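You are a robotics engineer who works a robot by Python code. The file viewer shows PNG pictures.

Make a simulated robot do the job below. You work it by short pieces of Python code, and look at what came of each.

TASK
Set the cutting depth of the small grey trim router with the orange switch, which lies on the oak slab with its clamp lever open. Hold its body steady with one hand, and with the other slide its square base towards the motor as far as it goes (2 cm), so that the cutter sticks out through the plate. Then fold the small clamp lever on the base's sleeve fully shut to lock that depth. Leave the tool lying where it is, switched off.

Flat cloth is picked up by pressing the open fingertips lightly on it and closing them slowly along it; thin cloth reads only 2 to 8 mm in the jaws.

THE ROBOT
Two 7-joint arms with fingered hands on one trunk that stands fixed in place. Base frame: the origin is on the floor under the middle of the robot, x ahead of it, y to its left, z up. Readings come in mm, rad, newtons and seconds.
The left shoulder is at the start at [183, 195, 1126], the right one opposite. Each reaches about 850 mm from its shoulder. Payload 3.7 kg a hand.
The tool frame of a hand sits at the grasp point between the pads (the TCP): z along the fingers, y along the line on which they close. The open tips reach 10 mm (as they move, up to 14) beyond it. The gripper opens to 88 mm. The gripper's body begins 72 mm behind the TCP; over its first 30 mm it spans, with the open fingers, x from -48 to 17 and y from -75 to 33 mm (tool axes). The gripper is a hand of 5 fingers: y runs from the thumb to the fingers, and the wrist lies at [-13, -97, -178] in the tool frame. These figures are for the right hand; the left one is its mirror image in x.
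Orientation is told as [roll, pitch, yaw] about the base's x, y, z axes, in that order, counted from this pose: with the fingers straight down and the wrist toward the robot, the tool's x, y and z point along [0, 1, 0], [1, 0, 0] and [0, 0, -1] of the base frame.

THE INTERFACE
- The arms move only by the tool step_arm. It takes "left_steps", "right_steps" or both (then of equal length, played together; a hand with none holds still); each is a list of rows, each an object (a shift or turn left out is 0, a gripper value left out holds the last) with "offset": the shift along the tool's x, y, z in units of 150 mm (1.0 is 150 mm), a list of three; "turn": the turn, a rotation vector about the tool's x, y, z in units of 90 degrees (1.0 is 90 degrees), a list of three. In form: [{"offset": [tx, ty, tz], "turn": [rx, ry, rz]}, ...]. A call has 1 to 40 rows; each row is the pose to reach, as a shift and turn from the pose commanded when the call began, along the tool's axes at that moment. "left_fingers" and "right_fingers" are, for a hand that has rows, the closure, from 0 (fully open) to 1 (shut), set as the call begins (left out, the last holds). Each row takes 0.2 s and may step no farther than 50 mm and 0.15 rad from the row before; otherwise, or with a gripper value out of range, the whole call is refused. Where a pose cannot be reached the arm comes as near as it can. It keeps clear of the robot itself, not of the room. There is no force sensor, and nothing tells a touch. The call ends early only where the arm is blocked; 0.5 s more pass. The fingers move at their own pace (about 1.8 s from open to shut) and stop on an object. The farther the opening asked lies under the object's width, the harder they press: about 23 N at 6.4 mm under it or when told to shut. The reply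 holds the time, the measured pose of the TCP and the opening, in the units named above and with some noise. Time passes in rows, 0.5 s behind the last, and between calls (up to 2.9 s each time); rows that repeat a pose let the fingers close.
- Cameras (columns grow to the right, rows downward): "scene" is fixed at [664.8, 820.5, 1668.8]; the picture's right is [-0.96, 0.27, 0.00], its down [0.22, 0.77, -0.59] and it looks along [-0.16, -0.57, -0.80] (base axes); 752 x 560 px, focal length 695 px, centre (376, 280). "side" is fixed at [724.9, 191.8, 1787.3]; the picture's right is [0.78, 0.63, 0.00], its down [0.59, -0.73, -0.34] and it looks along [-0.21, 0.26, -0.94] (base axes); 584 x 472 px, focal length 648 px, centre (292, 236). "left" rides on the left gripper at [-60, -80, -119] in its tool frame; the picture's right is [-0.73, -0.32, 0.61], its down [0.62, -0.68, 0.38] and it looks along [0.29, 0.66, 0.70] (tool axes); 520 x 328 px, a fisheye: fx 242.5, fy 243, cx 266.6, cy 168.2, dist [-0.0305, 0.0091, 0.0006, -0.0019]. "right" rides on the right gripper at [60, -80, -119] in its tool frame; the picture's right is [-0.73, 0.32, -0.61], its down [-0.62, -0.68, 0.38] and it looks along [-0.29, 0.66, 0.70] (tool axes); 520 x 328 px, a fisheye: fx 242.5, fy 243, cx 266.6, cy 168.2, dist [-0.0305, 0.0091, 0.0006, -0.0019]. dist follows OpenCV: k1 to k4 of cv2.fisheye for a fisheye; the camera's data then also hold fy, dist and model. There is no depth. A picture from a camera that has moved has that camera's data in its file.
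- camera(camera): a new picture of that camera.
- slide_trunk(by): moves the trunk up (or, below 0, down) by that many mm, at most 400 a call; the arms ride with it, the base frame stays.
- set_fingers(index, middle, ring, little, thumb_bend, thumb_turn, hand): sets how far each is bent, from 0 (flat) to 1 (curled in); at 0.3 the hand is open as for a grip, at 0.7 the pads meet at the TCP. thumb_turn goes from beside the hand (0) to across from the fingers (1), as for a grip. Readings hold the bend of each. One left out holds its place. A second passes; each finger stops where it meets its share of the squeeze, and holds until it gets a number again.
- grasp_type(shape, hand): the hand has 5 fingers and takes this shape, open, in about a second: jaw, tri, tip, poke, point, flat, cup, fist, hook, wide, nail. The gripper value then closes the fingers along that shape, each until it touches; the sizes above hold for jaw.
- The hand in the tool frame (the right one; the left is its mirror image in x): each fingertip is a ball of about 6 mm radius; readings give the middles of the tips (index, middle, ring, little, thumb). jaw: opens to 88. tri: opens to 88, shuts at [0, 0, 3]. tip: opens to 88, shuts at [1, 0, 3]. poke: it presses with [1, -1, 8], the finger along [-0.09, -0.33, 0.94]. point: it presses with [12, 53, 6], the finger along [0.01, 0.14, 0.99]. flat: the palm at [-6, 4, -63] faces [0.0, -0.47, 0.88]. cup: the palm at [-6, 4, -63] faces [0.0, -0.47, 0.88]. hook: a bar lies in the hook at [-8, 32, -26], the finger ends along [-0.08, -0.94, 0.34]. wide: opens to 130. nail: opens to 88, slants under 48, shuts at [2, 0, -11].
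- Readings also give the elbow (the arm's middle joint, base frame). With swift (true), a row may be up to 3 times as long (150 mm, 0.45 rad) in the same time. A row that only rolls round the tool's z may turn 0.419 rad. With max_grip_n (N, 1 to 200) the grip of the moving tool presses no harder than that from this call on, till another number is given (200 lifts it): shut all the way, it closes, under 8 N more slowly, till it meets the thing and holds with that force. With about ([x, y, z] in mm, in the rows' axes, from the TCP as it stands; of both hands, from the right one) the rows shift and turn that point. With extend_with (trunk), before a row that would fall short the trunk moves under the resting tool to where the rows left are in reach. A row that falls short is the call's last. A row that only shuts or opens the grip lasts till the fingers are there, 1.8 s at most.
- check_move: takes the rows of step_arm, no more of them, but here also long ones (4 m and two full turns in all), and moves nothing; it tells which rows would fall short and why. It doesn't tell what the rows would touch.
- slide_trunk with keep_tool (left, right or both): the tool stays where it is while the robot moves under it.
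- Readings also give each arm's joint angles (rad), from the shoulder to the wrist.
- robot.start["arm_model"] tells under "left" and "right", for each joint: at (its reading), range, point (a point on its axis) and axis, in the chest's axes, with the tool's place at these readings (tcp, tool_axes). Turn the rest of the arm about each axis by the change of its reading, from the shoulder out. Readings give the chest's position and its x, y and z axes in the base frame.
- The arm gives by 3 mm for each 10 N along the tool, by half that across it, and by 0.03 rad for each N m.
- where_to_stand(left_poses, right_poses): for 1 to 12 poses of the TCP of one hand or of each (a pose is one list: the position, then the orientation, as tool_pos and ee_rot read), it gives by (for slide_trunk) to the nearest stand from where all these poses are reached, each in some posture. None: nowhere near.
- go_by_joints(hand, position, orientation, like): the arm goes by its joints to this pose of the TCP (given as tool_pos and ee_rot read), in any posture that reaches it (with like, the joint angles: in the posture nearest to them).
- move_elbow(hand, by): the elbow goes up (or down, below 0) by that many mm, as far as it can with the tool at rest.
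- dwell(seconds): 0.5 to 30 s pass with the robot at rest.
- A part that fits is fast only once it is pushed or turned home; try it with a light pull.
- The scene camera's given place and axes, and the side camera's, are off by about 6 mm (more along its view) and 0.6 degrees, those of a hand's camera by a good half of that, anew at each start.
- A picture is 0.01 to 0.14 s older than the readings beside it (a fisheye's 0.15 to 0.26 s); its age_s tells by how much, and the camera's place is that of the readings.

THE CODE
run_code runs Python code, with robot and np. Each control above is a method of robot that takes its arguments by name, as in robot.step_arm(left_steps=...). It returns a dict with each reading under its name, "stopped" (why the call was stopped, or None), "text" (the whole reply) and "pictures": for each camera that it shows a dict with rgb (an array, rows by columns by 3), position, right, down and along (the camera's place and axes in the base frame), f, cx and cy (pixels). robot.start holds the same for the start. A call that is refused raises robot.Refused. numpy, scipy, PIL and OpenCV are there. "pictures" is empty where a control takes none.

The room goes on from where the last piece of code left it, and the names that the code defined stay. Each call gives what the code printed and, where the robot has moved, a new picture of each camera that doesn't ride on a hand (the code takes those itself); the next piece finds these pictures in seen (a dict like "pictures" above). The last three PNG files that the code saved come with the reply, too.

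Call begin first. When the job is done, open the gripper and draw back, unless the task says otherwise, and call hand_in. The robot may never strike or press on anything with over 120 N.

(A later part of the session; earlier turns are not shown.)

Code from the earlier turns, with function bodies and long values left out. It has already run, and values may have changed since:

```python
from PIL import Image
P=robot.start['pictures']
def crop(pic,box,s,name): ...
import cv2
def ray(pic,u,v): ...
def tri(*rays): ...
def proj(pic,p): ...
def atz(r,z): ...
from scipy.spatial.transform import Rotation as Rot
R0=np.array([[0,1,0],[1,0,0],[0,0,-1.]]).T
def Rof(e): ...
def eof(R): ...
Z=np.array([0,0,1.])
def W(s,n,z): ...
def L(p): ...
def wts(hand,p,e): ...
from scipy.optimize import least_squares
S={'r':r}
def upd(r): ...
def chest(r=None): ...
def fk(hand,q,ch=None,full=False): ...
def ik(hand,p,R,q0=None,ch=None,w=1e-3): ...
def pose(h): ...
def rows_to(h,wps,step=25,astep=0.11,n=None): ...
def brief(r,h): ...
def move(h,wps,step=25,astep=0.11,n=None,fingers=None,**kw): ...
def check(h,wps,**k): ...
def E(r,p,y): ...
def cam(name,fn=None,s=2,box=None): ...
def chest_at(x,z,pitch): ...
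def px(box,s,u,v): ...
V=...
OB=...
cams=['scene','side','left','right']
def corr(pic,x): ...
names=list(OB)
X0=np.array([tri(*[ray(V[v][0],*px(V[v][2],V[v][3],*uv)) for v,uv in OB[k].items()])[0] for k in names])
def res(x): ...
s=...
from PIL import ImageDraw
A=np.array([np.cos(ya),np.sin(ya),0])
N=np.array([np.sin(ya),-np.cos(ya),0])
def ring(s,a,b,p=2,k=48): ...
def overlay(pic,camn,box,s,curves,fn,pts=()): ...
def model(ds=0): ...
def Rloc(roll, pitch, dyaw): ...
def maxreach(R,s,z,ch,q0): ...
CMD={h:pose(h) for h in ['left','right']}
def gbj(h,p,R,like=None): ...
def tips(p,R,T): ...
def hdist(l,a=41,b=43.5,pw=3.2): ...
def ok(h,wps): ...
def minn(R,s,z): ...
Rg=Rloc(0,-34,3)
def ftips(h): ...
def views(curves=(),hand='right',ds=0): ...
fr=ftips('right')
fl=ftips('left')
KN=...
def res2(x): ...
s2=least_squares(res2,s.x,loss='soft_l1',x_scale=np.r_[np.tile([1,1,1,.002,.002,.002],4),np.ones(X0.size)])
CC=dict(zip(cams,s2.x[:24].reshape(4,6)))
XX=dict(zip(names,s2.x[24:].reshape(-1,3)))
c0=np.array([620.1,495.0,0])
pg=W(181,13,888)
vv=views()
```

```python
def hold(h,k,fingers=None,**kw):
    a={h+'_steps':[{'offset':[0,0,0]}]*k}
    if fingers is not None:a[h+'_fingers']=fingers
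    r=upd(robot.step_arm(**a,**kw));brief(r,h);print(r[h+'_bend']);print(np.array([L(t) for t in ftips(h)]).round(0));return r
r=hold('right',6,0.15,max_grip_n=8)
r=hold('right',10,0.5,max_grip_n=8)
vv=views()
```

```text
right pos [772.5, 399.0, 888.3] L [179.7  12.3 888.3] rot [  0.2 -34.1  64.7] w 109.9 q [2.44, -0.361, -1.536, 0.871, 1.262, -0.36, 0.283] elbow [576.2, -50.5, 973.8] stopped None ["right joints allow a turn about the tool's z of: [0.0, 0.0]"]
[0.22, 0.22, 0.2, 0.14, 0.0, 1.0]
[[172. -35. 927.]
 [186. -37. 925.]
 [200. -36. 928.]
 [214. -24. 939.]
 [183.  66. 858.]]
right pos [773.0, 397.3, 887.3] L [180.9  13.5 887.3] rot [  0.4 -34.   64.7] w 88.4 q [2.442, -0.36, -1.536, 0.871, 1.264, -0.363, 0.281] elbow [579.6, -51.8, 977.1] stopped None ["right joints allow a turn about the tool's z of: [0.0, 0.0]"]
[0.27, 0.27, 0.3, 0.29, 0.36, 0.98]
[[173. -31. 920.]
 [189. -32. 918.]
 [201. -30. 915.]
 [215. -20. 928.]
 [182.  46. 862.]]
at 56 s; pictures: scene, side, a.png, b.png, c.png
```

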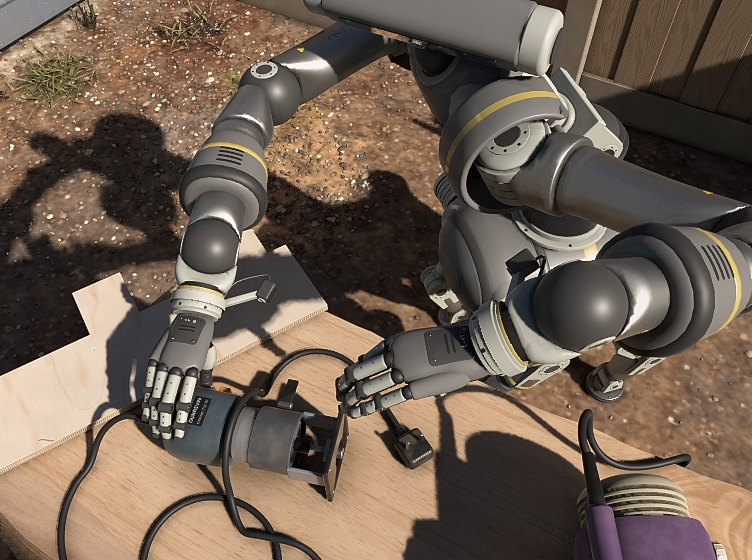

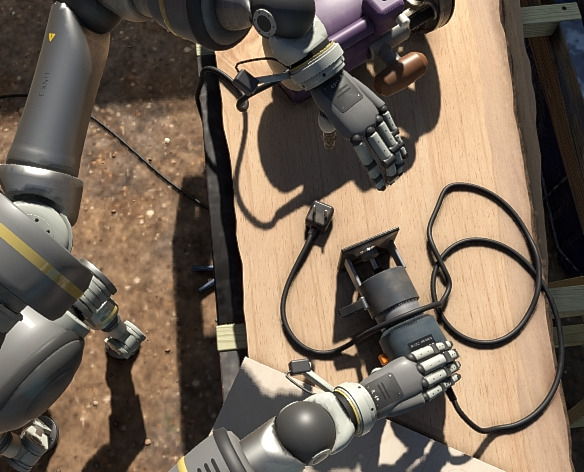

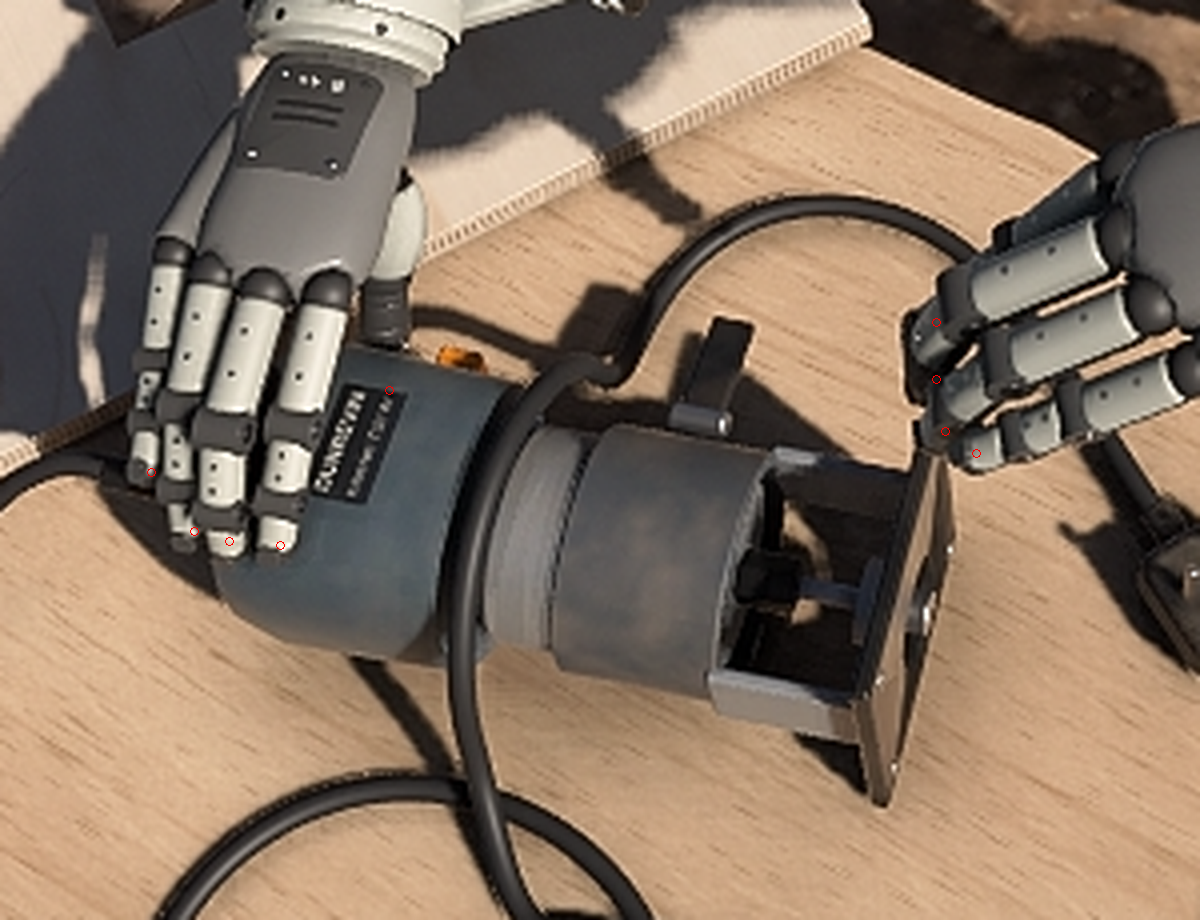

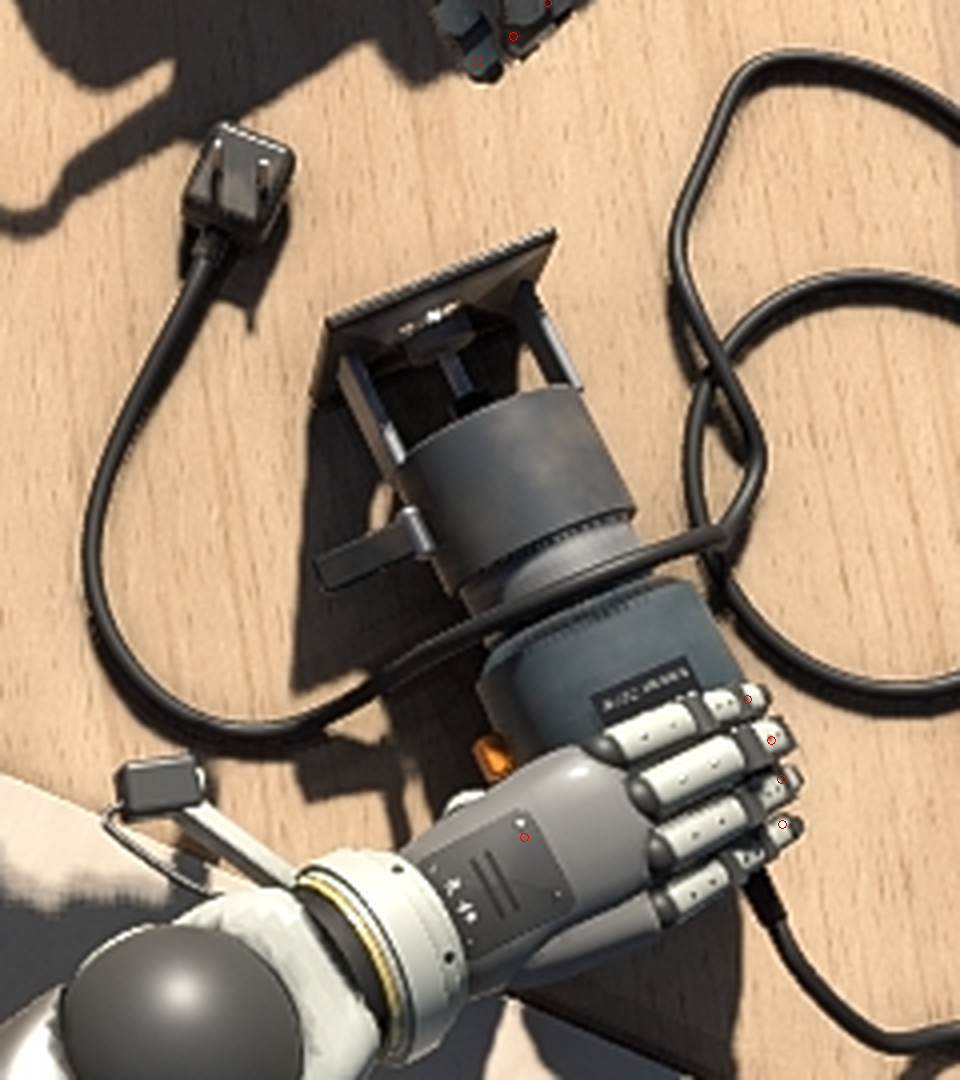

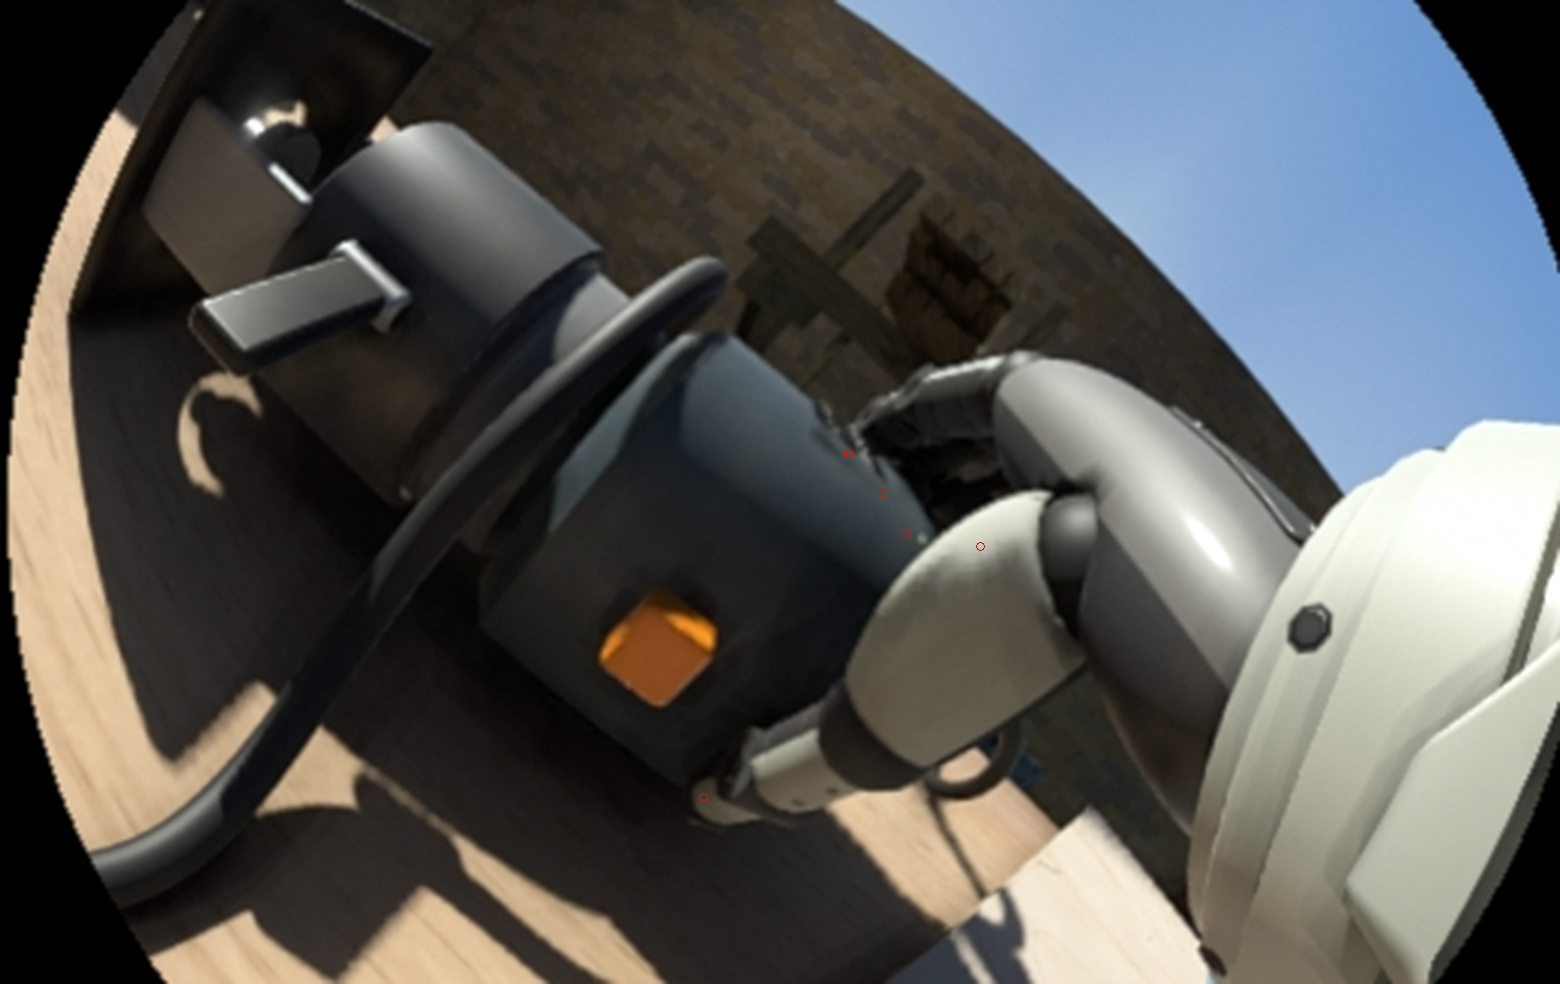

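```python
r=hold('right',6,0.6,max_grip_n=25)
pr3=cam('right','c.png',2)
def Rl(pitch,yaw,roll=0):
    return Rot.from_euler('z',np.radians(yaw)).as_matrix()@Rot.from_euler('x',np.radians(roll)).as_matrix()@Rot.from_euler('y',np.radians(pitch)).as_matrix()@R0
CMD['left']=pose('left')
for pitch,yaw in [(-15,-28),(-25,-28),(-20,-10),(-30,0),(-30,15)]:
    R=Rl(pitch,yaw);p=W(-30,10,915)
    q,e=ik('left',p,R,w=1);pts=fk('left',q,full=True)[2]
    print(pitch,yaw,round(e,1),q.round(2),'elbow',pts[3].round(0),'wrist',pts[5].round(0),'cam',(p+R@[-60,-80,-119]).round(0),ok('left',[(p+[0,0,70],R),(p,R),(p+40*A,R)])[1][:150])
```

```text
right pos [772.7, 397.0, 889.0] L [180.8  13.9 889. ] rot [  0.2 -33.9  64.8] w 87.9 q [2.443, -0.358, -1.536, 0.874, 1.267, -0.365, 0.278] elbow [577.9, -51.1, 975.4] stopped None ["right joints allow a turn about the tool's z of: [0.0, 0.0]"]
[0.27, 0.27, 0.3, 0.29, 0.44, 0.98]
[[174. -31. 921.]
 [187. -32. 919.]
 [201. -30. 917.]
 [214. -20. 929.]
 [183.  45. 864.]]
-15 -28 0.0 [-1.05  1.13  2.02  1.85  2.36 -0.92 -0.81] elbow [ 171.  509. 1039.] wrist [ 472.  577. 1062.] cam [ 465.  498. 1009.] every row is in reach
left fingertips at the last pose, as now bent (base frame): [[665.0, 456.0, 925.0], [673.0, 468.0, 925.0], [679.0, 481.0, 928.0]
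-25 -28 0.0 [-0.87  1.09  1.83  1.86  2.5  -0.84 -0.97] elbow [ 154.  506. 1015.] wrist [ 451.  588. 1035.] cam [452. 505. 989.] every row is in reach
left fingertips at the last pose, as now bent (base frame): [[663.0, 457.0, 933.0], [671.0, 469.0, 933.0], [676.0, 482.0, 936.0]
-20 -10 0.0 [-1.1   0.99  1.98  2.04  2.17 -0.57 -0.45] elbow [ 137.  490. 1059.] wrist [ 441.  539. 1049.] cam [464. 461. 999.] every row is in reach
left fingertips at the last pose, as now bent (base frame): [[671.0, 470.0, 929.0], [674.0, 484.0, 929.0], [676.0, 498.0, 932.0]
-30 0 0.0 [-1.14  0.89  1.9   2.19  1.93 -0.2  -0.16] elbow [ 115.  474. 1076.] wrist [ 416.  513. 1021.] cam [460. 440. 978.] every row is in reach
left fingertips at the last pose, as now bent (base frame): [[669.0, 478.0, 937.0], [670.0, 492.0, 937.0], [669.0, 506.0, 940.0]
-30 15 0.0 [-0.59  0.97  1.66  2.33  1.01 -0.69  0.7 ] elbow [115. 489. 972.] wrist [ 419.  468. 1021.] cam [480. 409. 978.] every row is in reach
left fingertips at the last pose, as now bent (base frame): [[669.0, 490.0, 937.0], [666.0, 503.0, 937.0], [661.0, 517.0, 940.0]
at 57 s; pictures: scene, side, c.png
```

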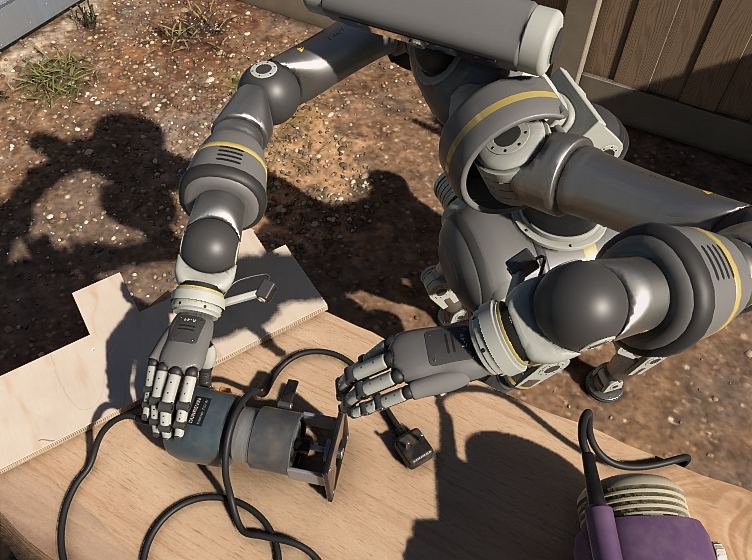

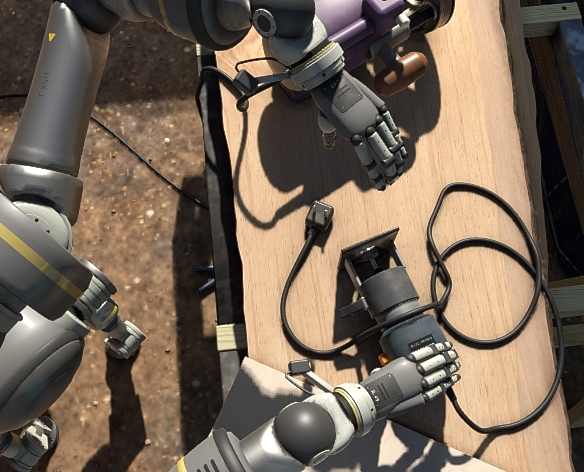

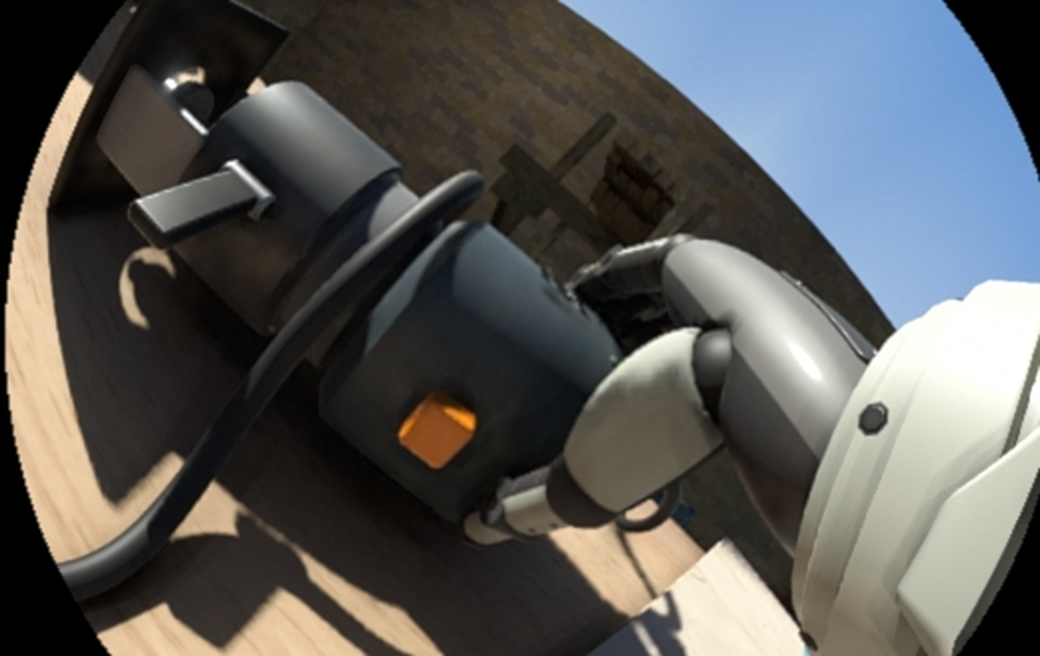

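```python
Rp=Rl(-20,-14)
r=move('left',[(W(-45,8,990),Rp)],fingers=1.0,step=12)
r=hold('left',3)
r=move('left',[(W(-35,8,914),Rp)],step=12)
print(np.array([L(t) for t in ftips('left')]).round(0))
vv=views(hand='left')
```

```text
left pos [577.6, 510.5, 989.7] L [-44.8   6.5 989.7] rot [  0.3 -20.2 -14. ] w 45.0 q [-0.852, 1.079, 2.1, 1.906, 2.133, -0.948, -0.405] elbow [148.7, 500.0, 1018.9] stopped None ["left joints allow a turn about the tool's z of: [1.571, -1.745]"]
 err [ 0.9  1.2 -0.3] [ 0.2 -0.3  0.1]
left pos [577.6, 510.3, 989.7] L [-44.7   6.7 989.7] rot [  0.3 -20.2 -14. ] w 14.1 q [-0.853, 1.079, 2.1, 1.906, 2.133, -0.946, -0.403] elbow [148.7, 500.0, 1018.9] stopped None ["left joints allow a turn about the tool's z of: [1.571, -1.745]"]
[0.66, 0.65, 0.65, 0.64, 0.61, 1.0]
[[ -33.    9.  989.]
 [ -34.   -5.  992.]
 [ -40.  -18.  994.]
 [ -43.  -31. 1005.]
 [ -58.   10.  981.]]
left pos [587.5, 506.7, 912.6] L [-34.3   5.2 912.6] rot [  0.2 -20.2 -13.9] w 0.0 q [-0.744, 1.065, 1.801, 1.984, 2.054, -0.777, -0.461] elbow [142.2, 501.6, 1001.5] stopped None ["left joints allow a turn about the tool's z of: [1.92, -2.269]"]
 err [ 2.   2.2 -1.4] [ 0.2 -0.3  0.2]
[[-29.  11. 910.]
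 [-34.  -1. 910.]
 [-38. -18. 914.]
 [-43. -29. 924.]
 [-34.   5. 913.]]
at 62 s; pictures: scene, side, a.png, b.png, c.png
```

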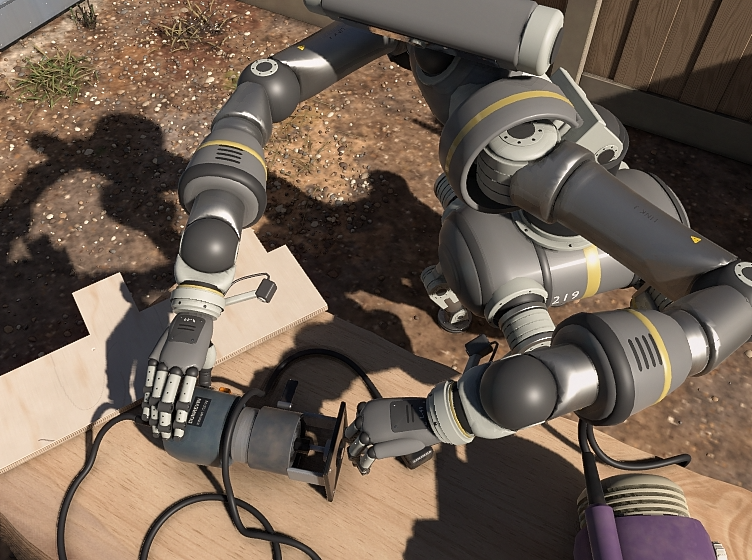

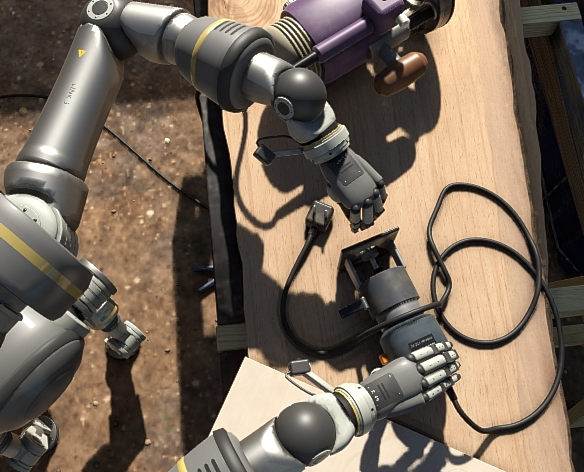

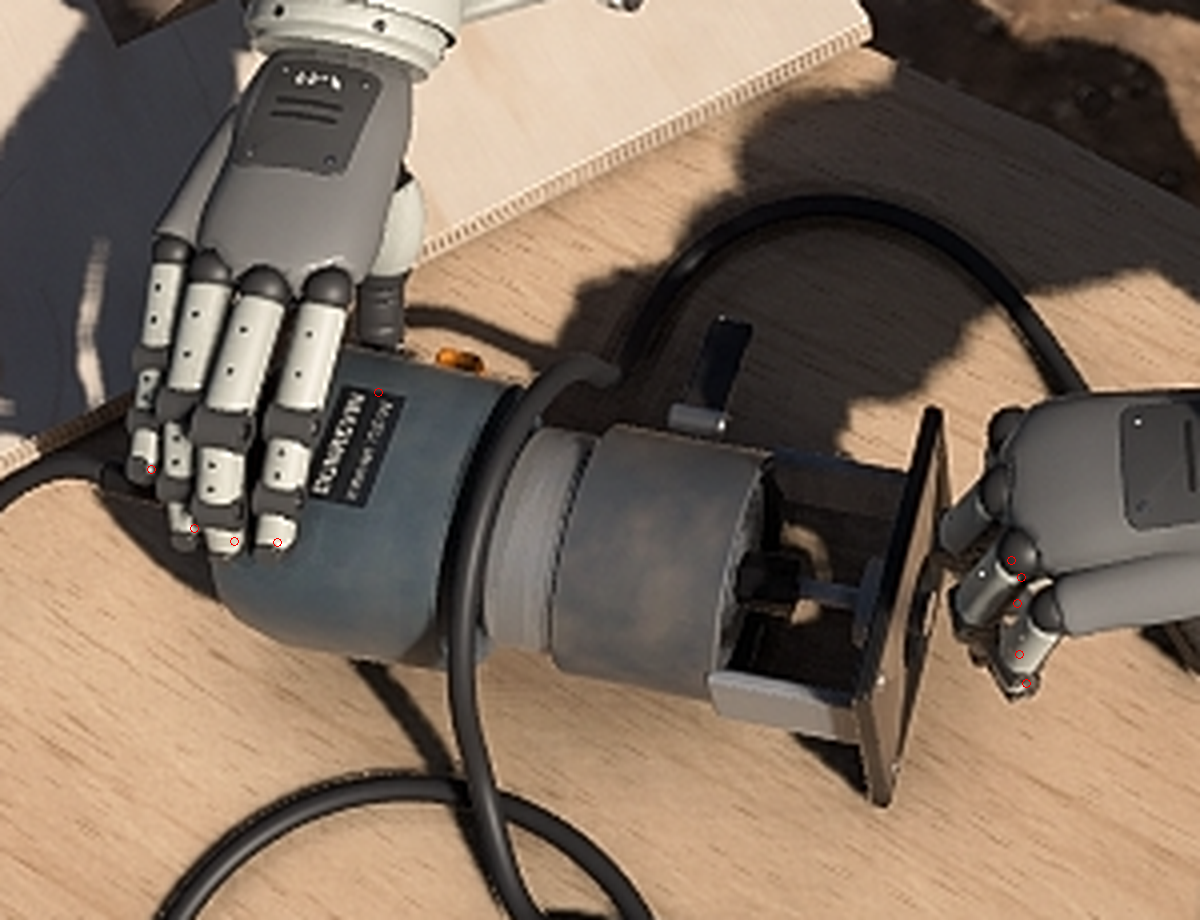

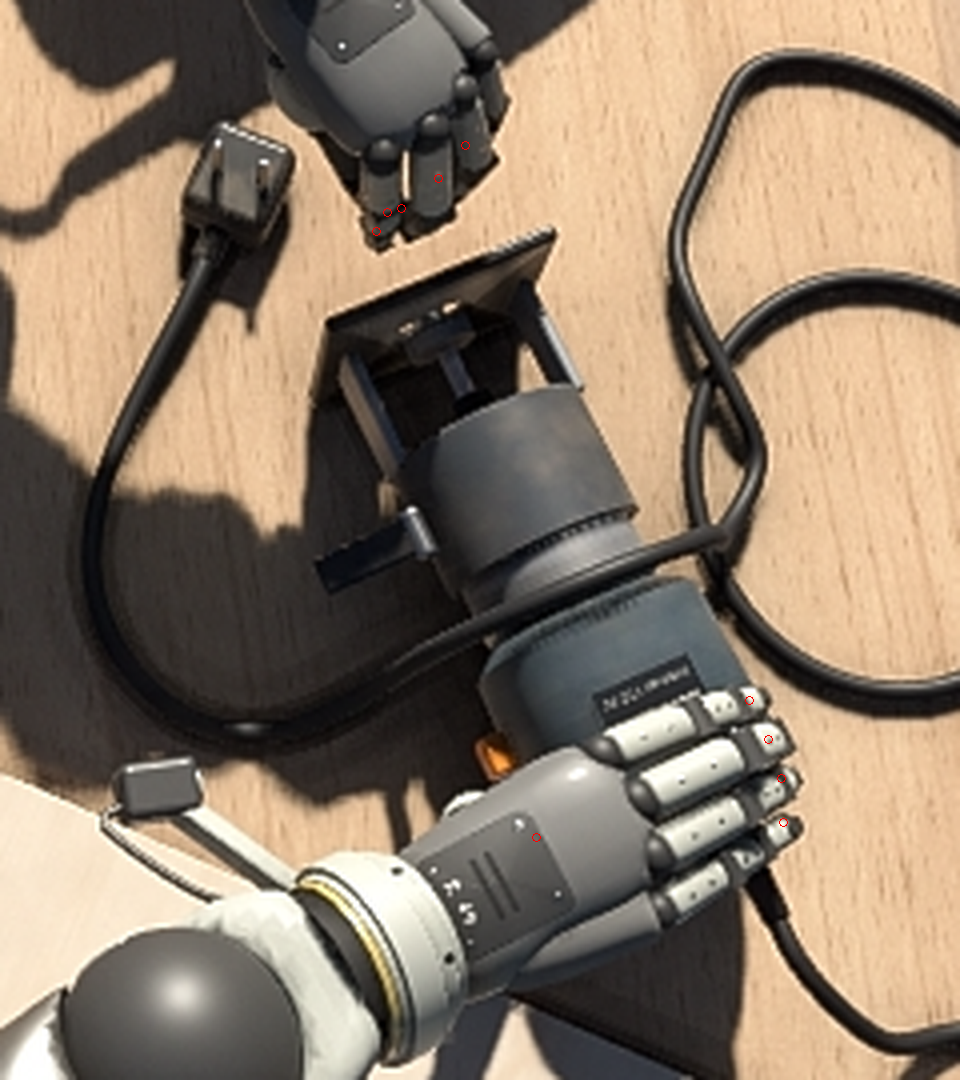

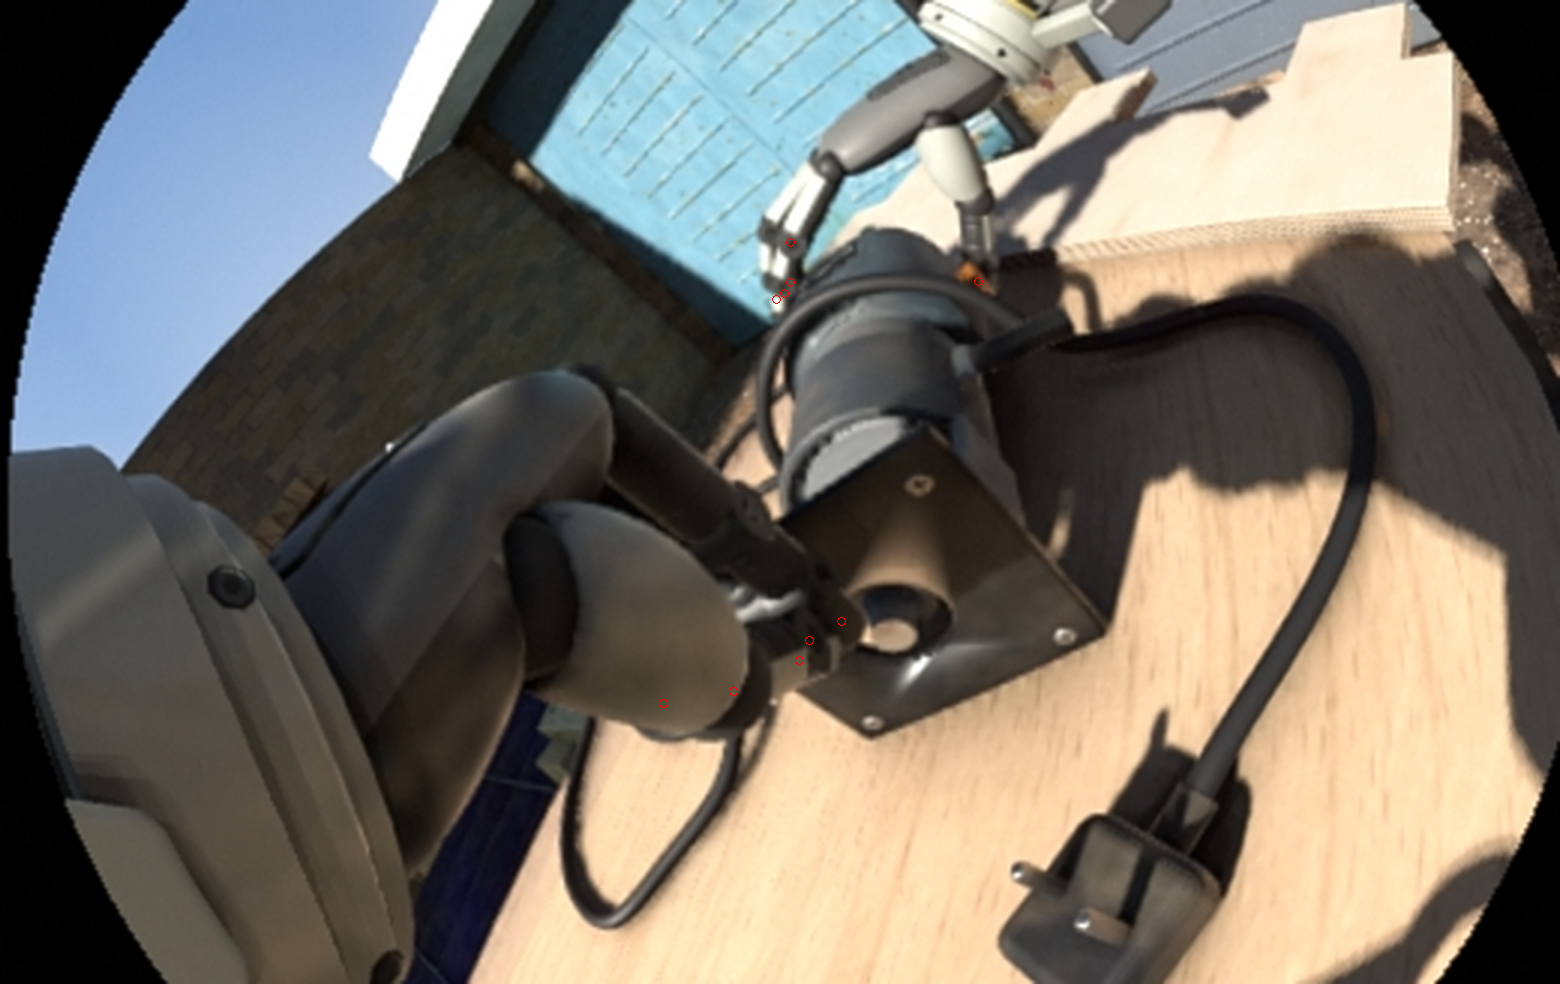

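```python
def rect(pic,camn,z,s0=-40,s1=220,n0=-60,n1=100,k=5):
    pc=corr(pic,CC[camn]);ss,nn=np.meshgrid(np.arange(s0,s1,1/k),np.arange(n0,n1,1/k))
    Pw=c0+ss[...,None]*A+nn[...,None]*N+z*Z-pc['position']
    u=pc['cx']+pc['f']*(Pw@pc['right'])/(Pw@pc['along']);v=pc['cy']+pc['f']*(Pw@pc['down'])/(Pw@pc['along'])
    im=Image.fromarray(cv2.remap(pic['rgb'],u.astype(np.float32),v.astype(np.float32),cv2.INTER_CUBIC));d=ImageDraw.Draw(im)
    for s_ in range(s0,s1,10):
        d.line([((s_-s0)*k,0),((s_-s0)*k,12)],fill=(0,255,0));d.text(((s_-s0)*k+2,12),str(s_),fill=(0,255,0))
    return im
def strip(fn,*ims):
    o=Image.new('RGB',(ims[0].width,sum(i.height for i in ims)));y=0
    for i in ims:o.paste(i,(0,y));y+=i.height
    o.save(fn)
def look():
    sc=cam('scene');sd=cam('side')
    strip('a.png',rect(P['side'],'side',920,n0=-50,n1=50),rect(sd,'side',920,n0=-50,n1=50))
    cam('right','b.png',2);cam('left','c.png',2)
    print('right',L(pose('right')[0]).round(1),S['r']['right_width'])
    print(np.array([L(t) for t in ftips('left')]).round(0))
r=move('left',[(W(-22,8,915),Rp)],step=4)
r=move('left',[(W(-8,8,915),Rp)],step=2)
look()
```

```text
left pos [598.7, 499.5, 916.0] L [-21.    6.2 916. ] rot [  0.3 -20.2 -14. ] w 0.0 q [-0.757, 1.096, 1.817, 1.988, 2.023, -0.764, -0.417] elbow [152.2, 504.7, 1000.1] stopped None ["left joints allow a turn about the tool's z of: [1.92, -2.094]"]
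 err [1.8 1.1 1. ] [ 0.2 -0.3  0.1]
left pos [607.8, 496.1, 914.4] L [-11.4   4.9 914.4] rot [  0.3 -20.4 -13.6] w 0.0 q [-0.799, 1.121, 1.848, 1.988, 2.005, -0.738, -0.382] elbow [160.3, 506.8, 1006.6] stopped None ["left joints allow a turn about the tool's z of: [2.094, -2.094]"]
 err [-1.5  4.4 -0.6] [ 0.2 -0.4  0.5]
right [181.8  13.6 890. ] 88.5
[[ -6.  10. 912.]
 [-12.  -3. 912.]
 [-15. -18. 916.]
 [-20. -29. 926.]
 [-11.   6. 914.]]
at 65 s; pictures: scene, side, a.png, b.png, c.png
```

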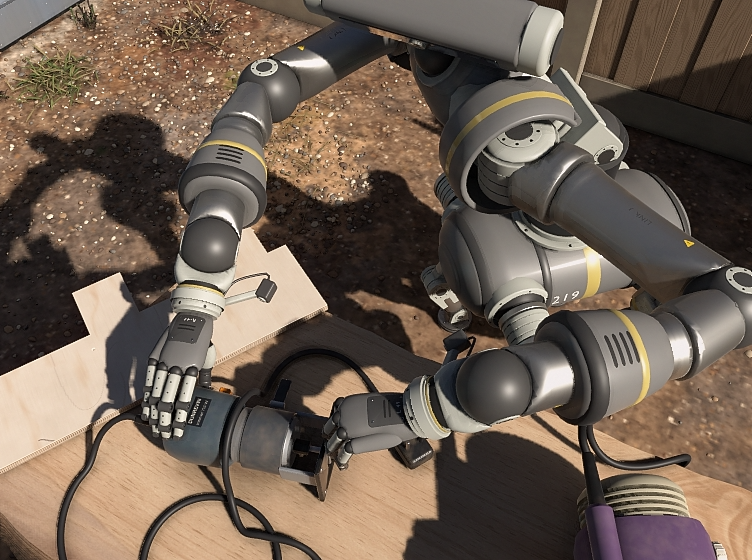

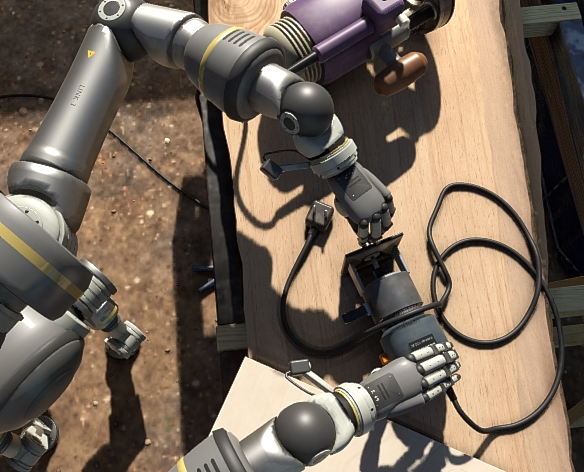

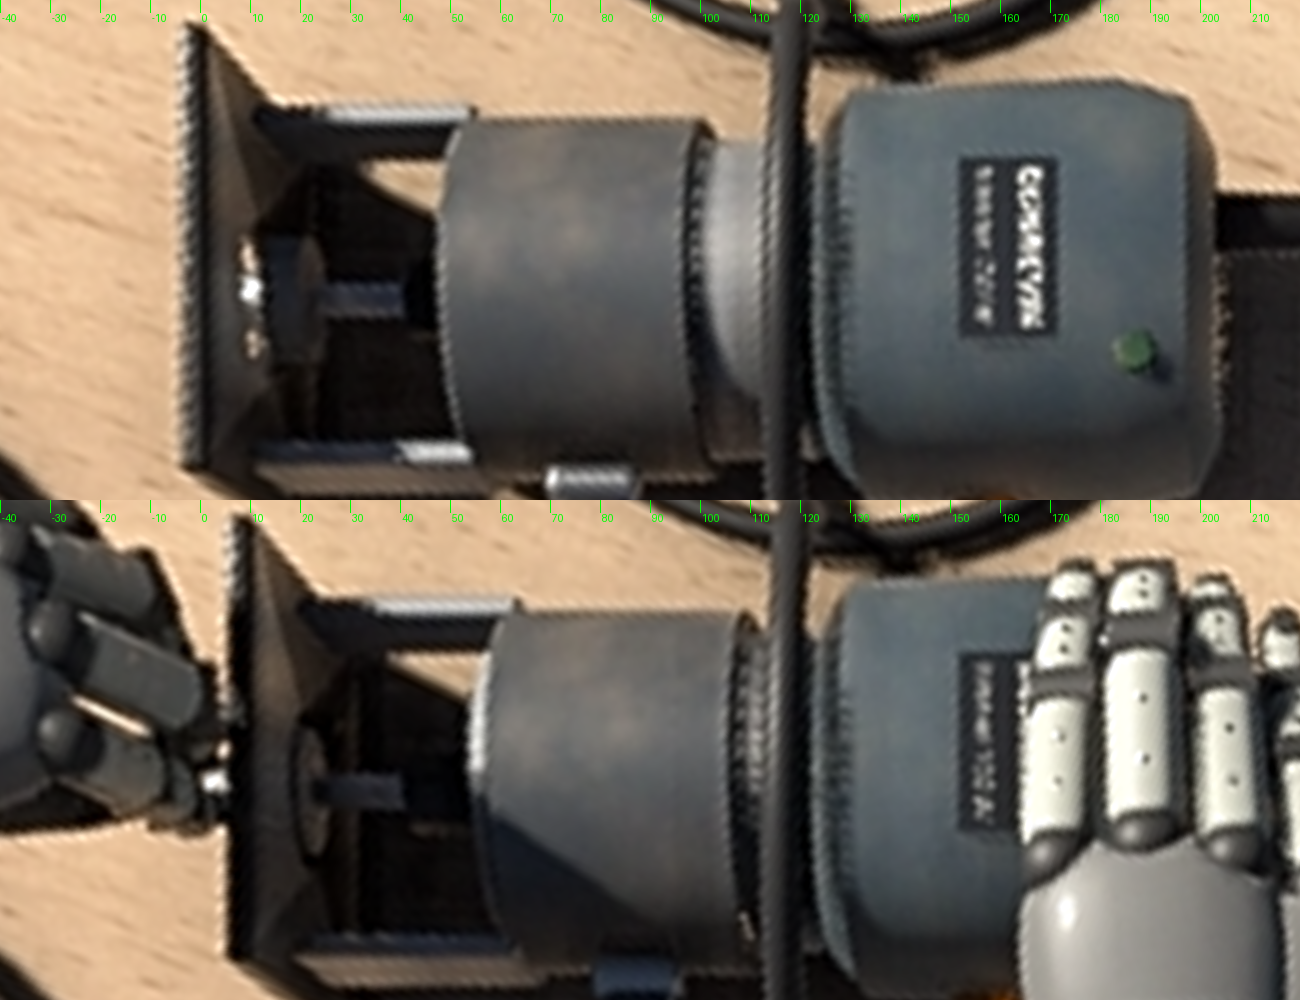

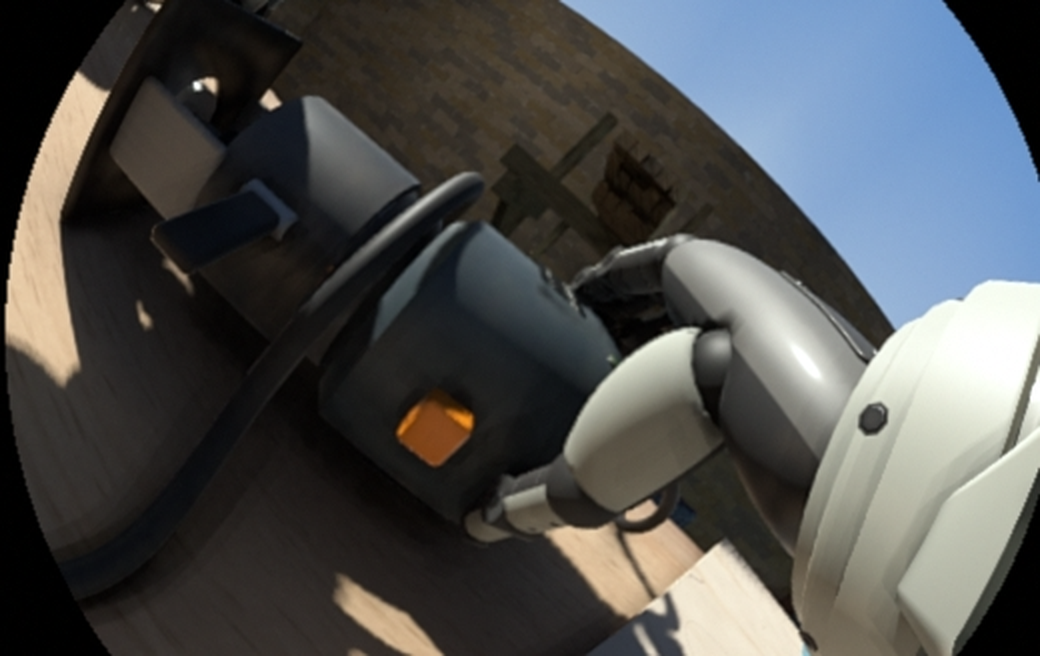

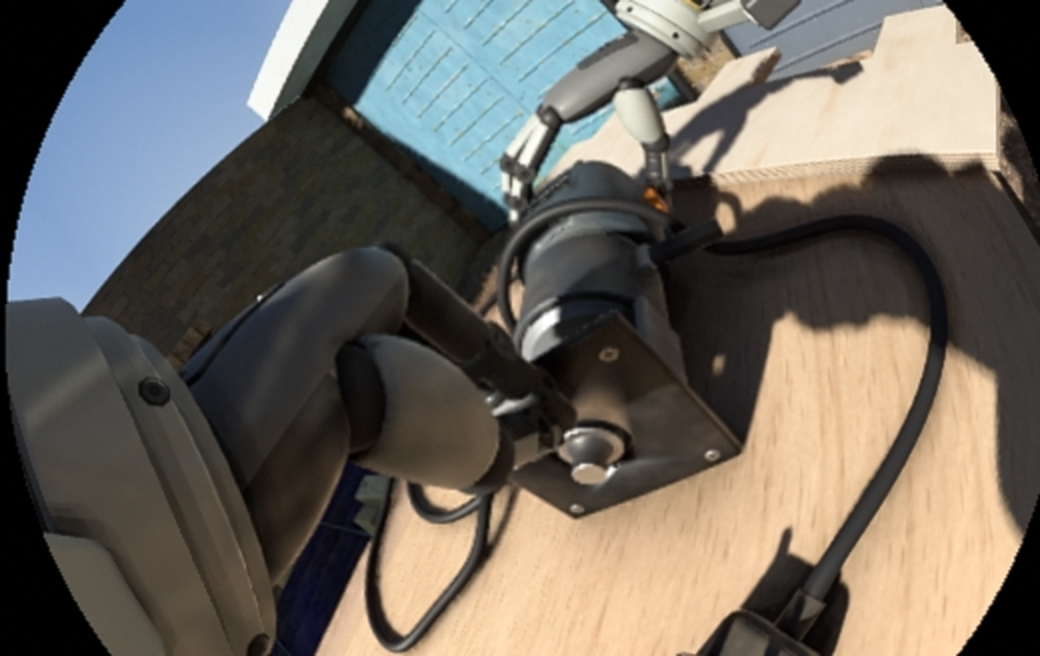

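```python
r=move('left',[(W(4,8,915),Rp)],step=2)
look()
```

```text
left pos [619.2, 489.3, 915.6] L [  1.9   5.4 915.6] rot [  0.2 -20.4 -13.5] w 0.0 q [-0.81, 1.15, 1.859, 1.986, 1.97, -0.73, -0.339] elbow [166.5, 510.0, 1004.0] stopped None ["left joints allow a turn about the tool's z of: [2.094, -2.094]"]
 err [-0.6  3.2  0.6] [ 0.1 -0.4  0.6]
right [182.   13.5 890.2] 88.8
[[  7.  11. 913.]
 [ -0.  -2. 914.]
 [ -2. -17. 917.]
 [ -7. -29. 927.]
 [  2.   6. 915.]]
at 66 s; pictures: scene, side, a.png, b.png, c.png
```

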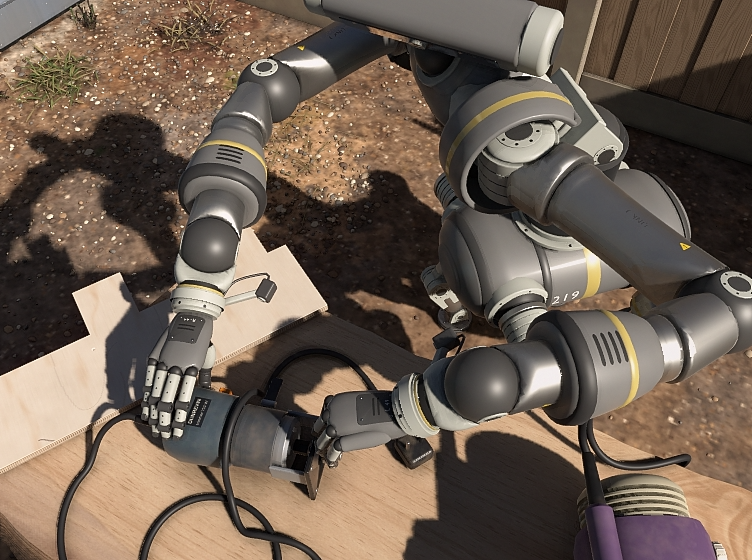

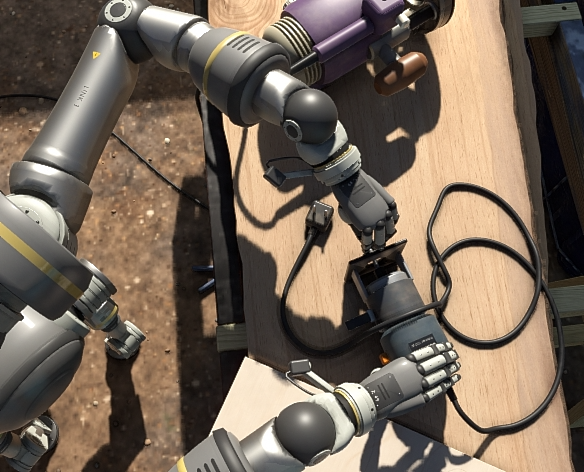

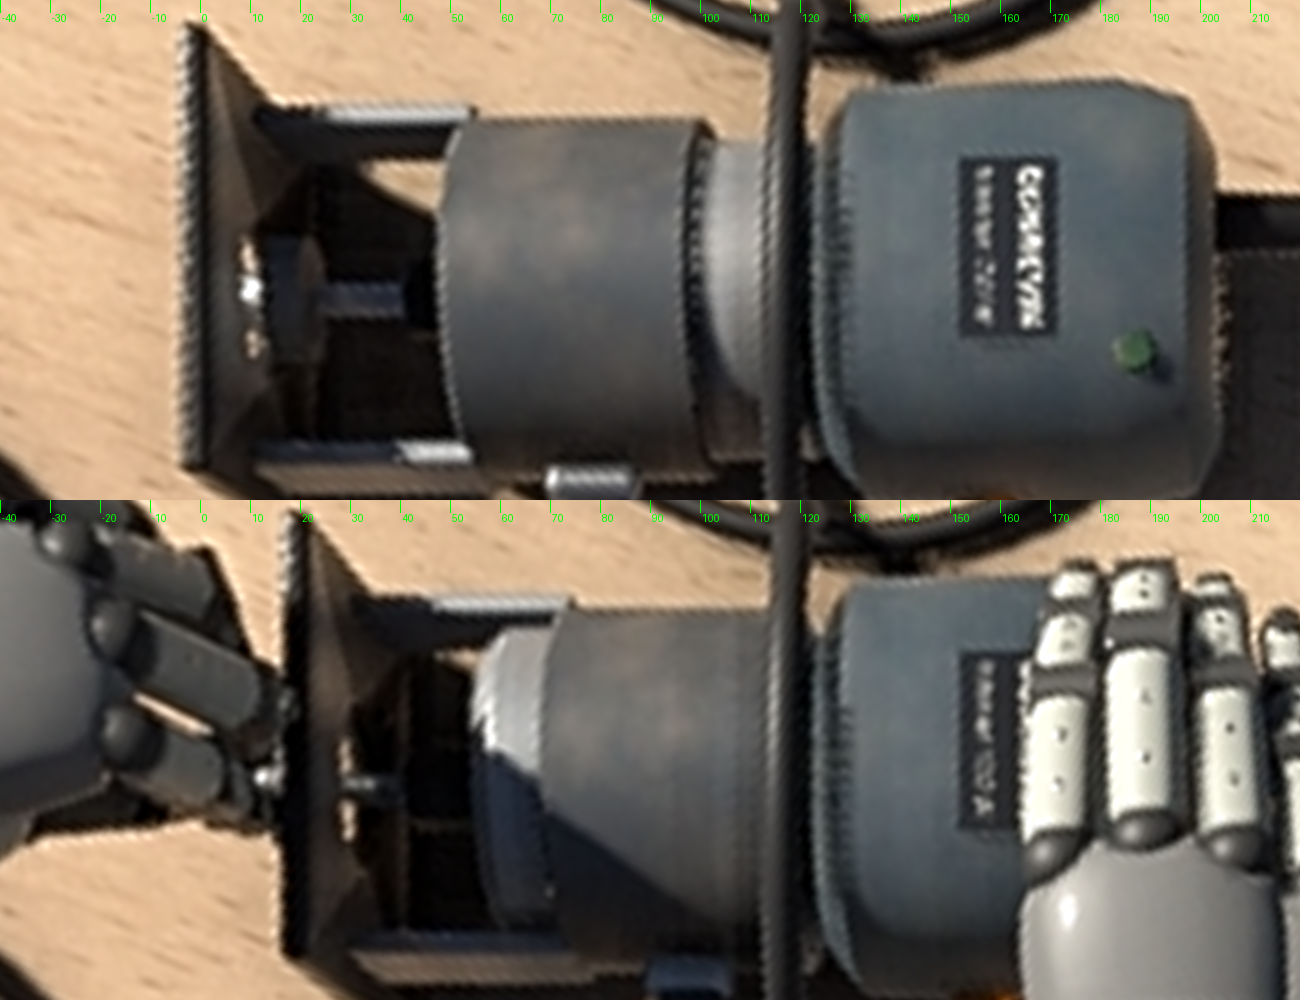

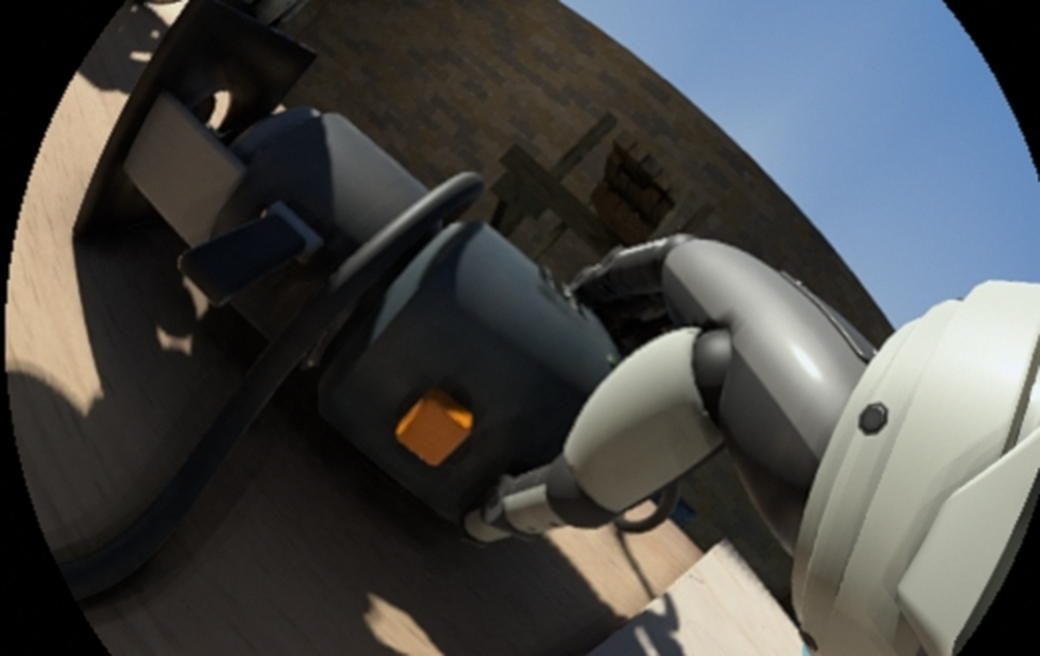

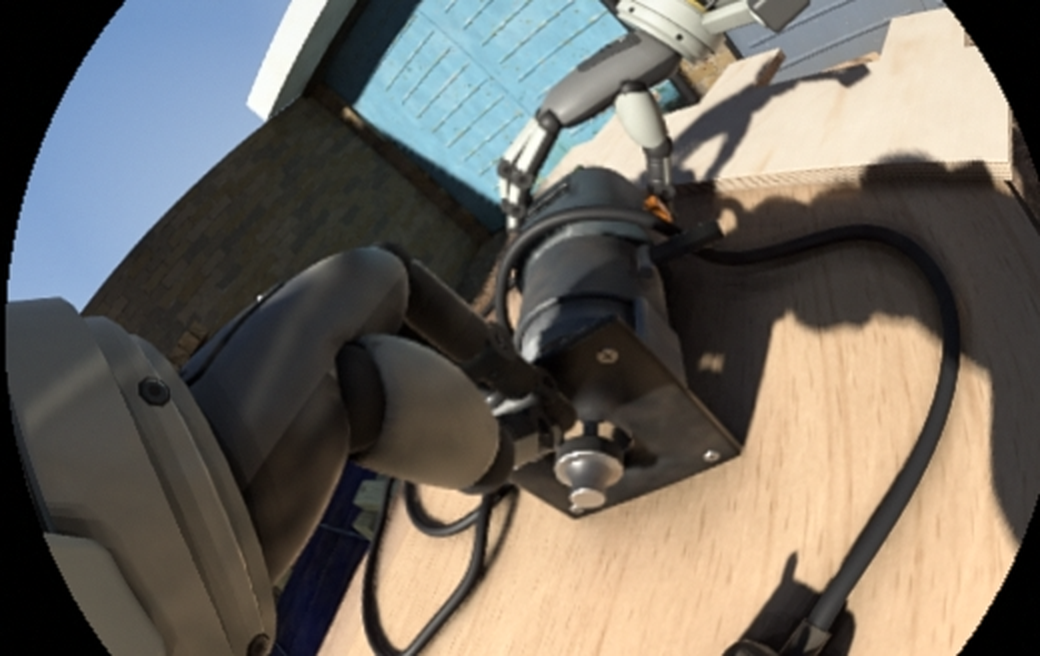

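```python
r=move('left',[(W(9,8,915),Rp)],step=1.5)
look()
```

```text
left pos [622.8, 487.7, 915.8] L [  5.8   5.1 915.8] rot [  0.3 -20.4 -13.5] w 0.0 q [-0.812, 1.161, 1.864, 1.984, 1.957, -0.728, -0.323] elbow [174.2, 512.6, 1005.6] stopped None ["left joints allow a turn about the tool's z of: [2.094, -2.094]"]
 err [-1.4  4.   0.8] [ 0.2 -0.4  0.6]
right [183.3  13.7 889.3] 88.8
[[ 10.  11. 913.]
 [  4.  -2. 914.]
 [  2. -18. 917.]
 [ -3. -29. 927.]
 [  6.   4. 915.]]
at 67 s; pictures: scene, side, a.png, b.png, c.png
```

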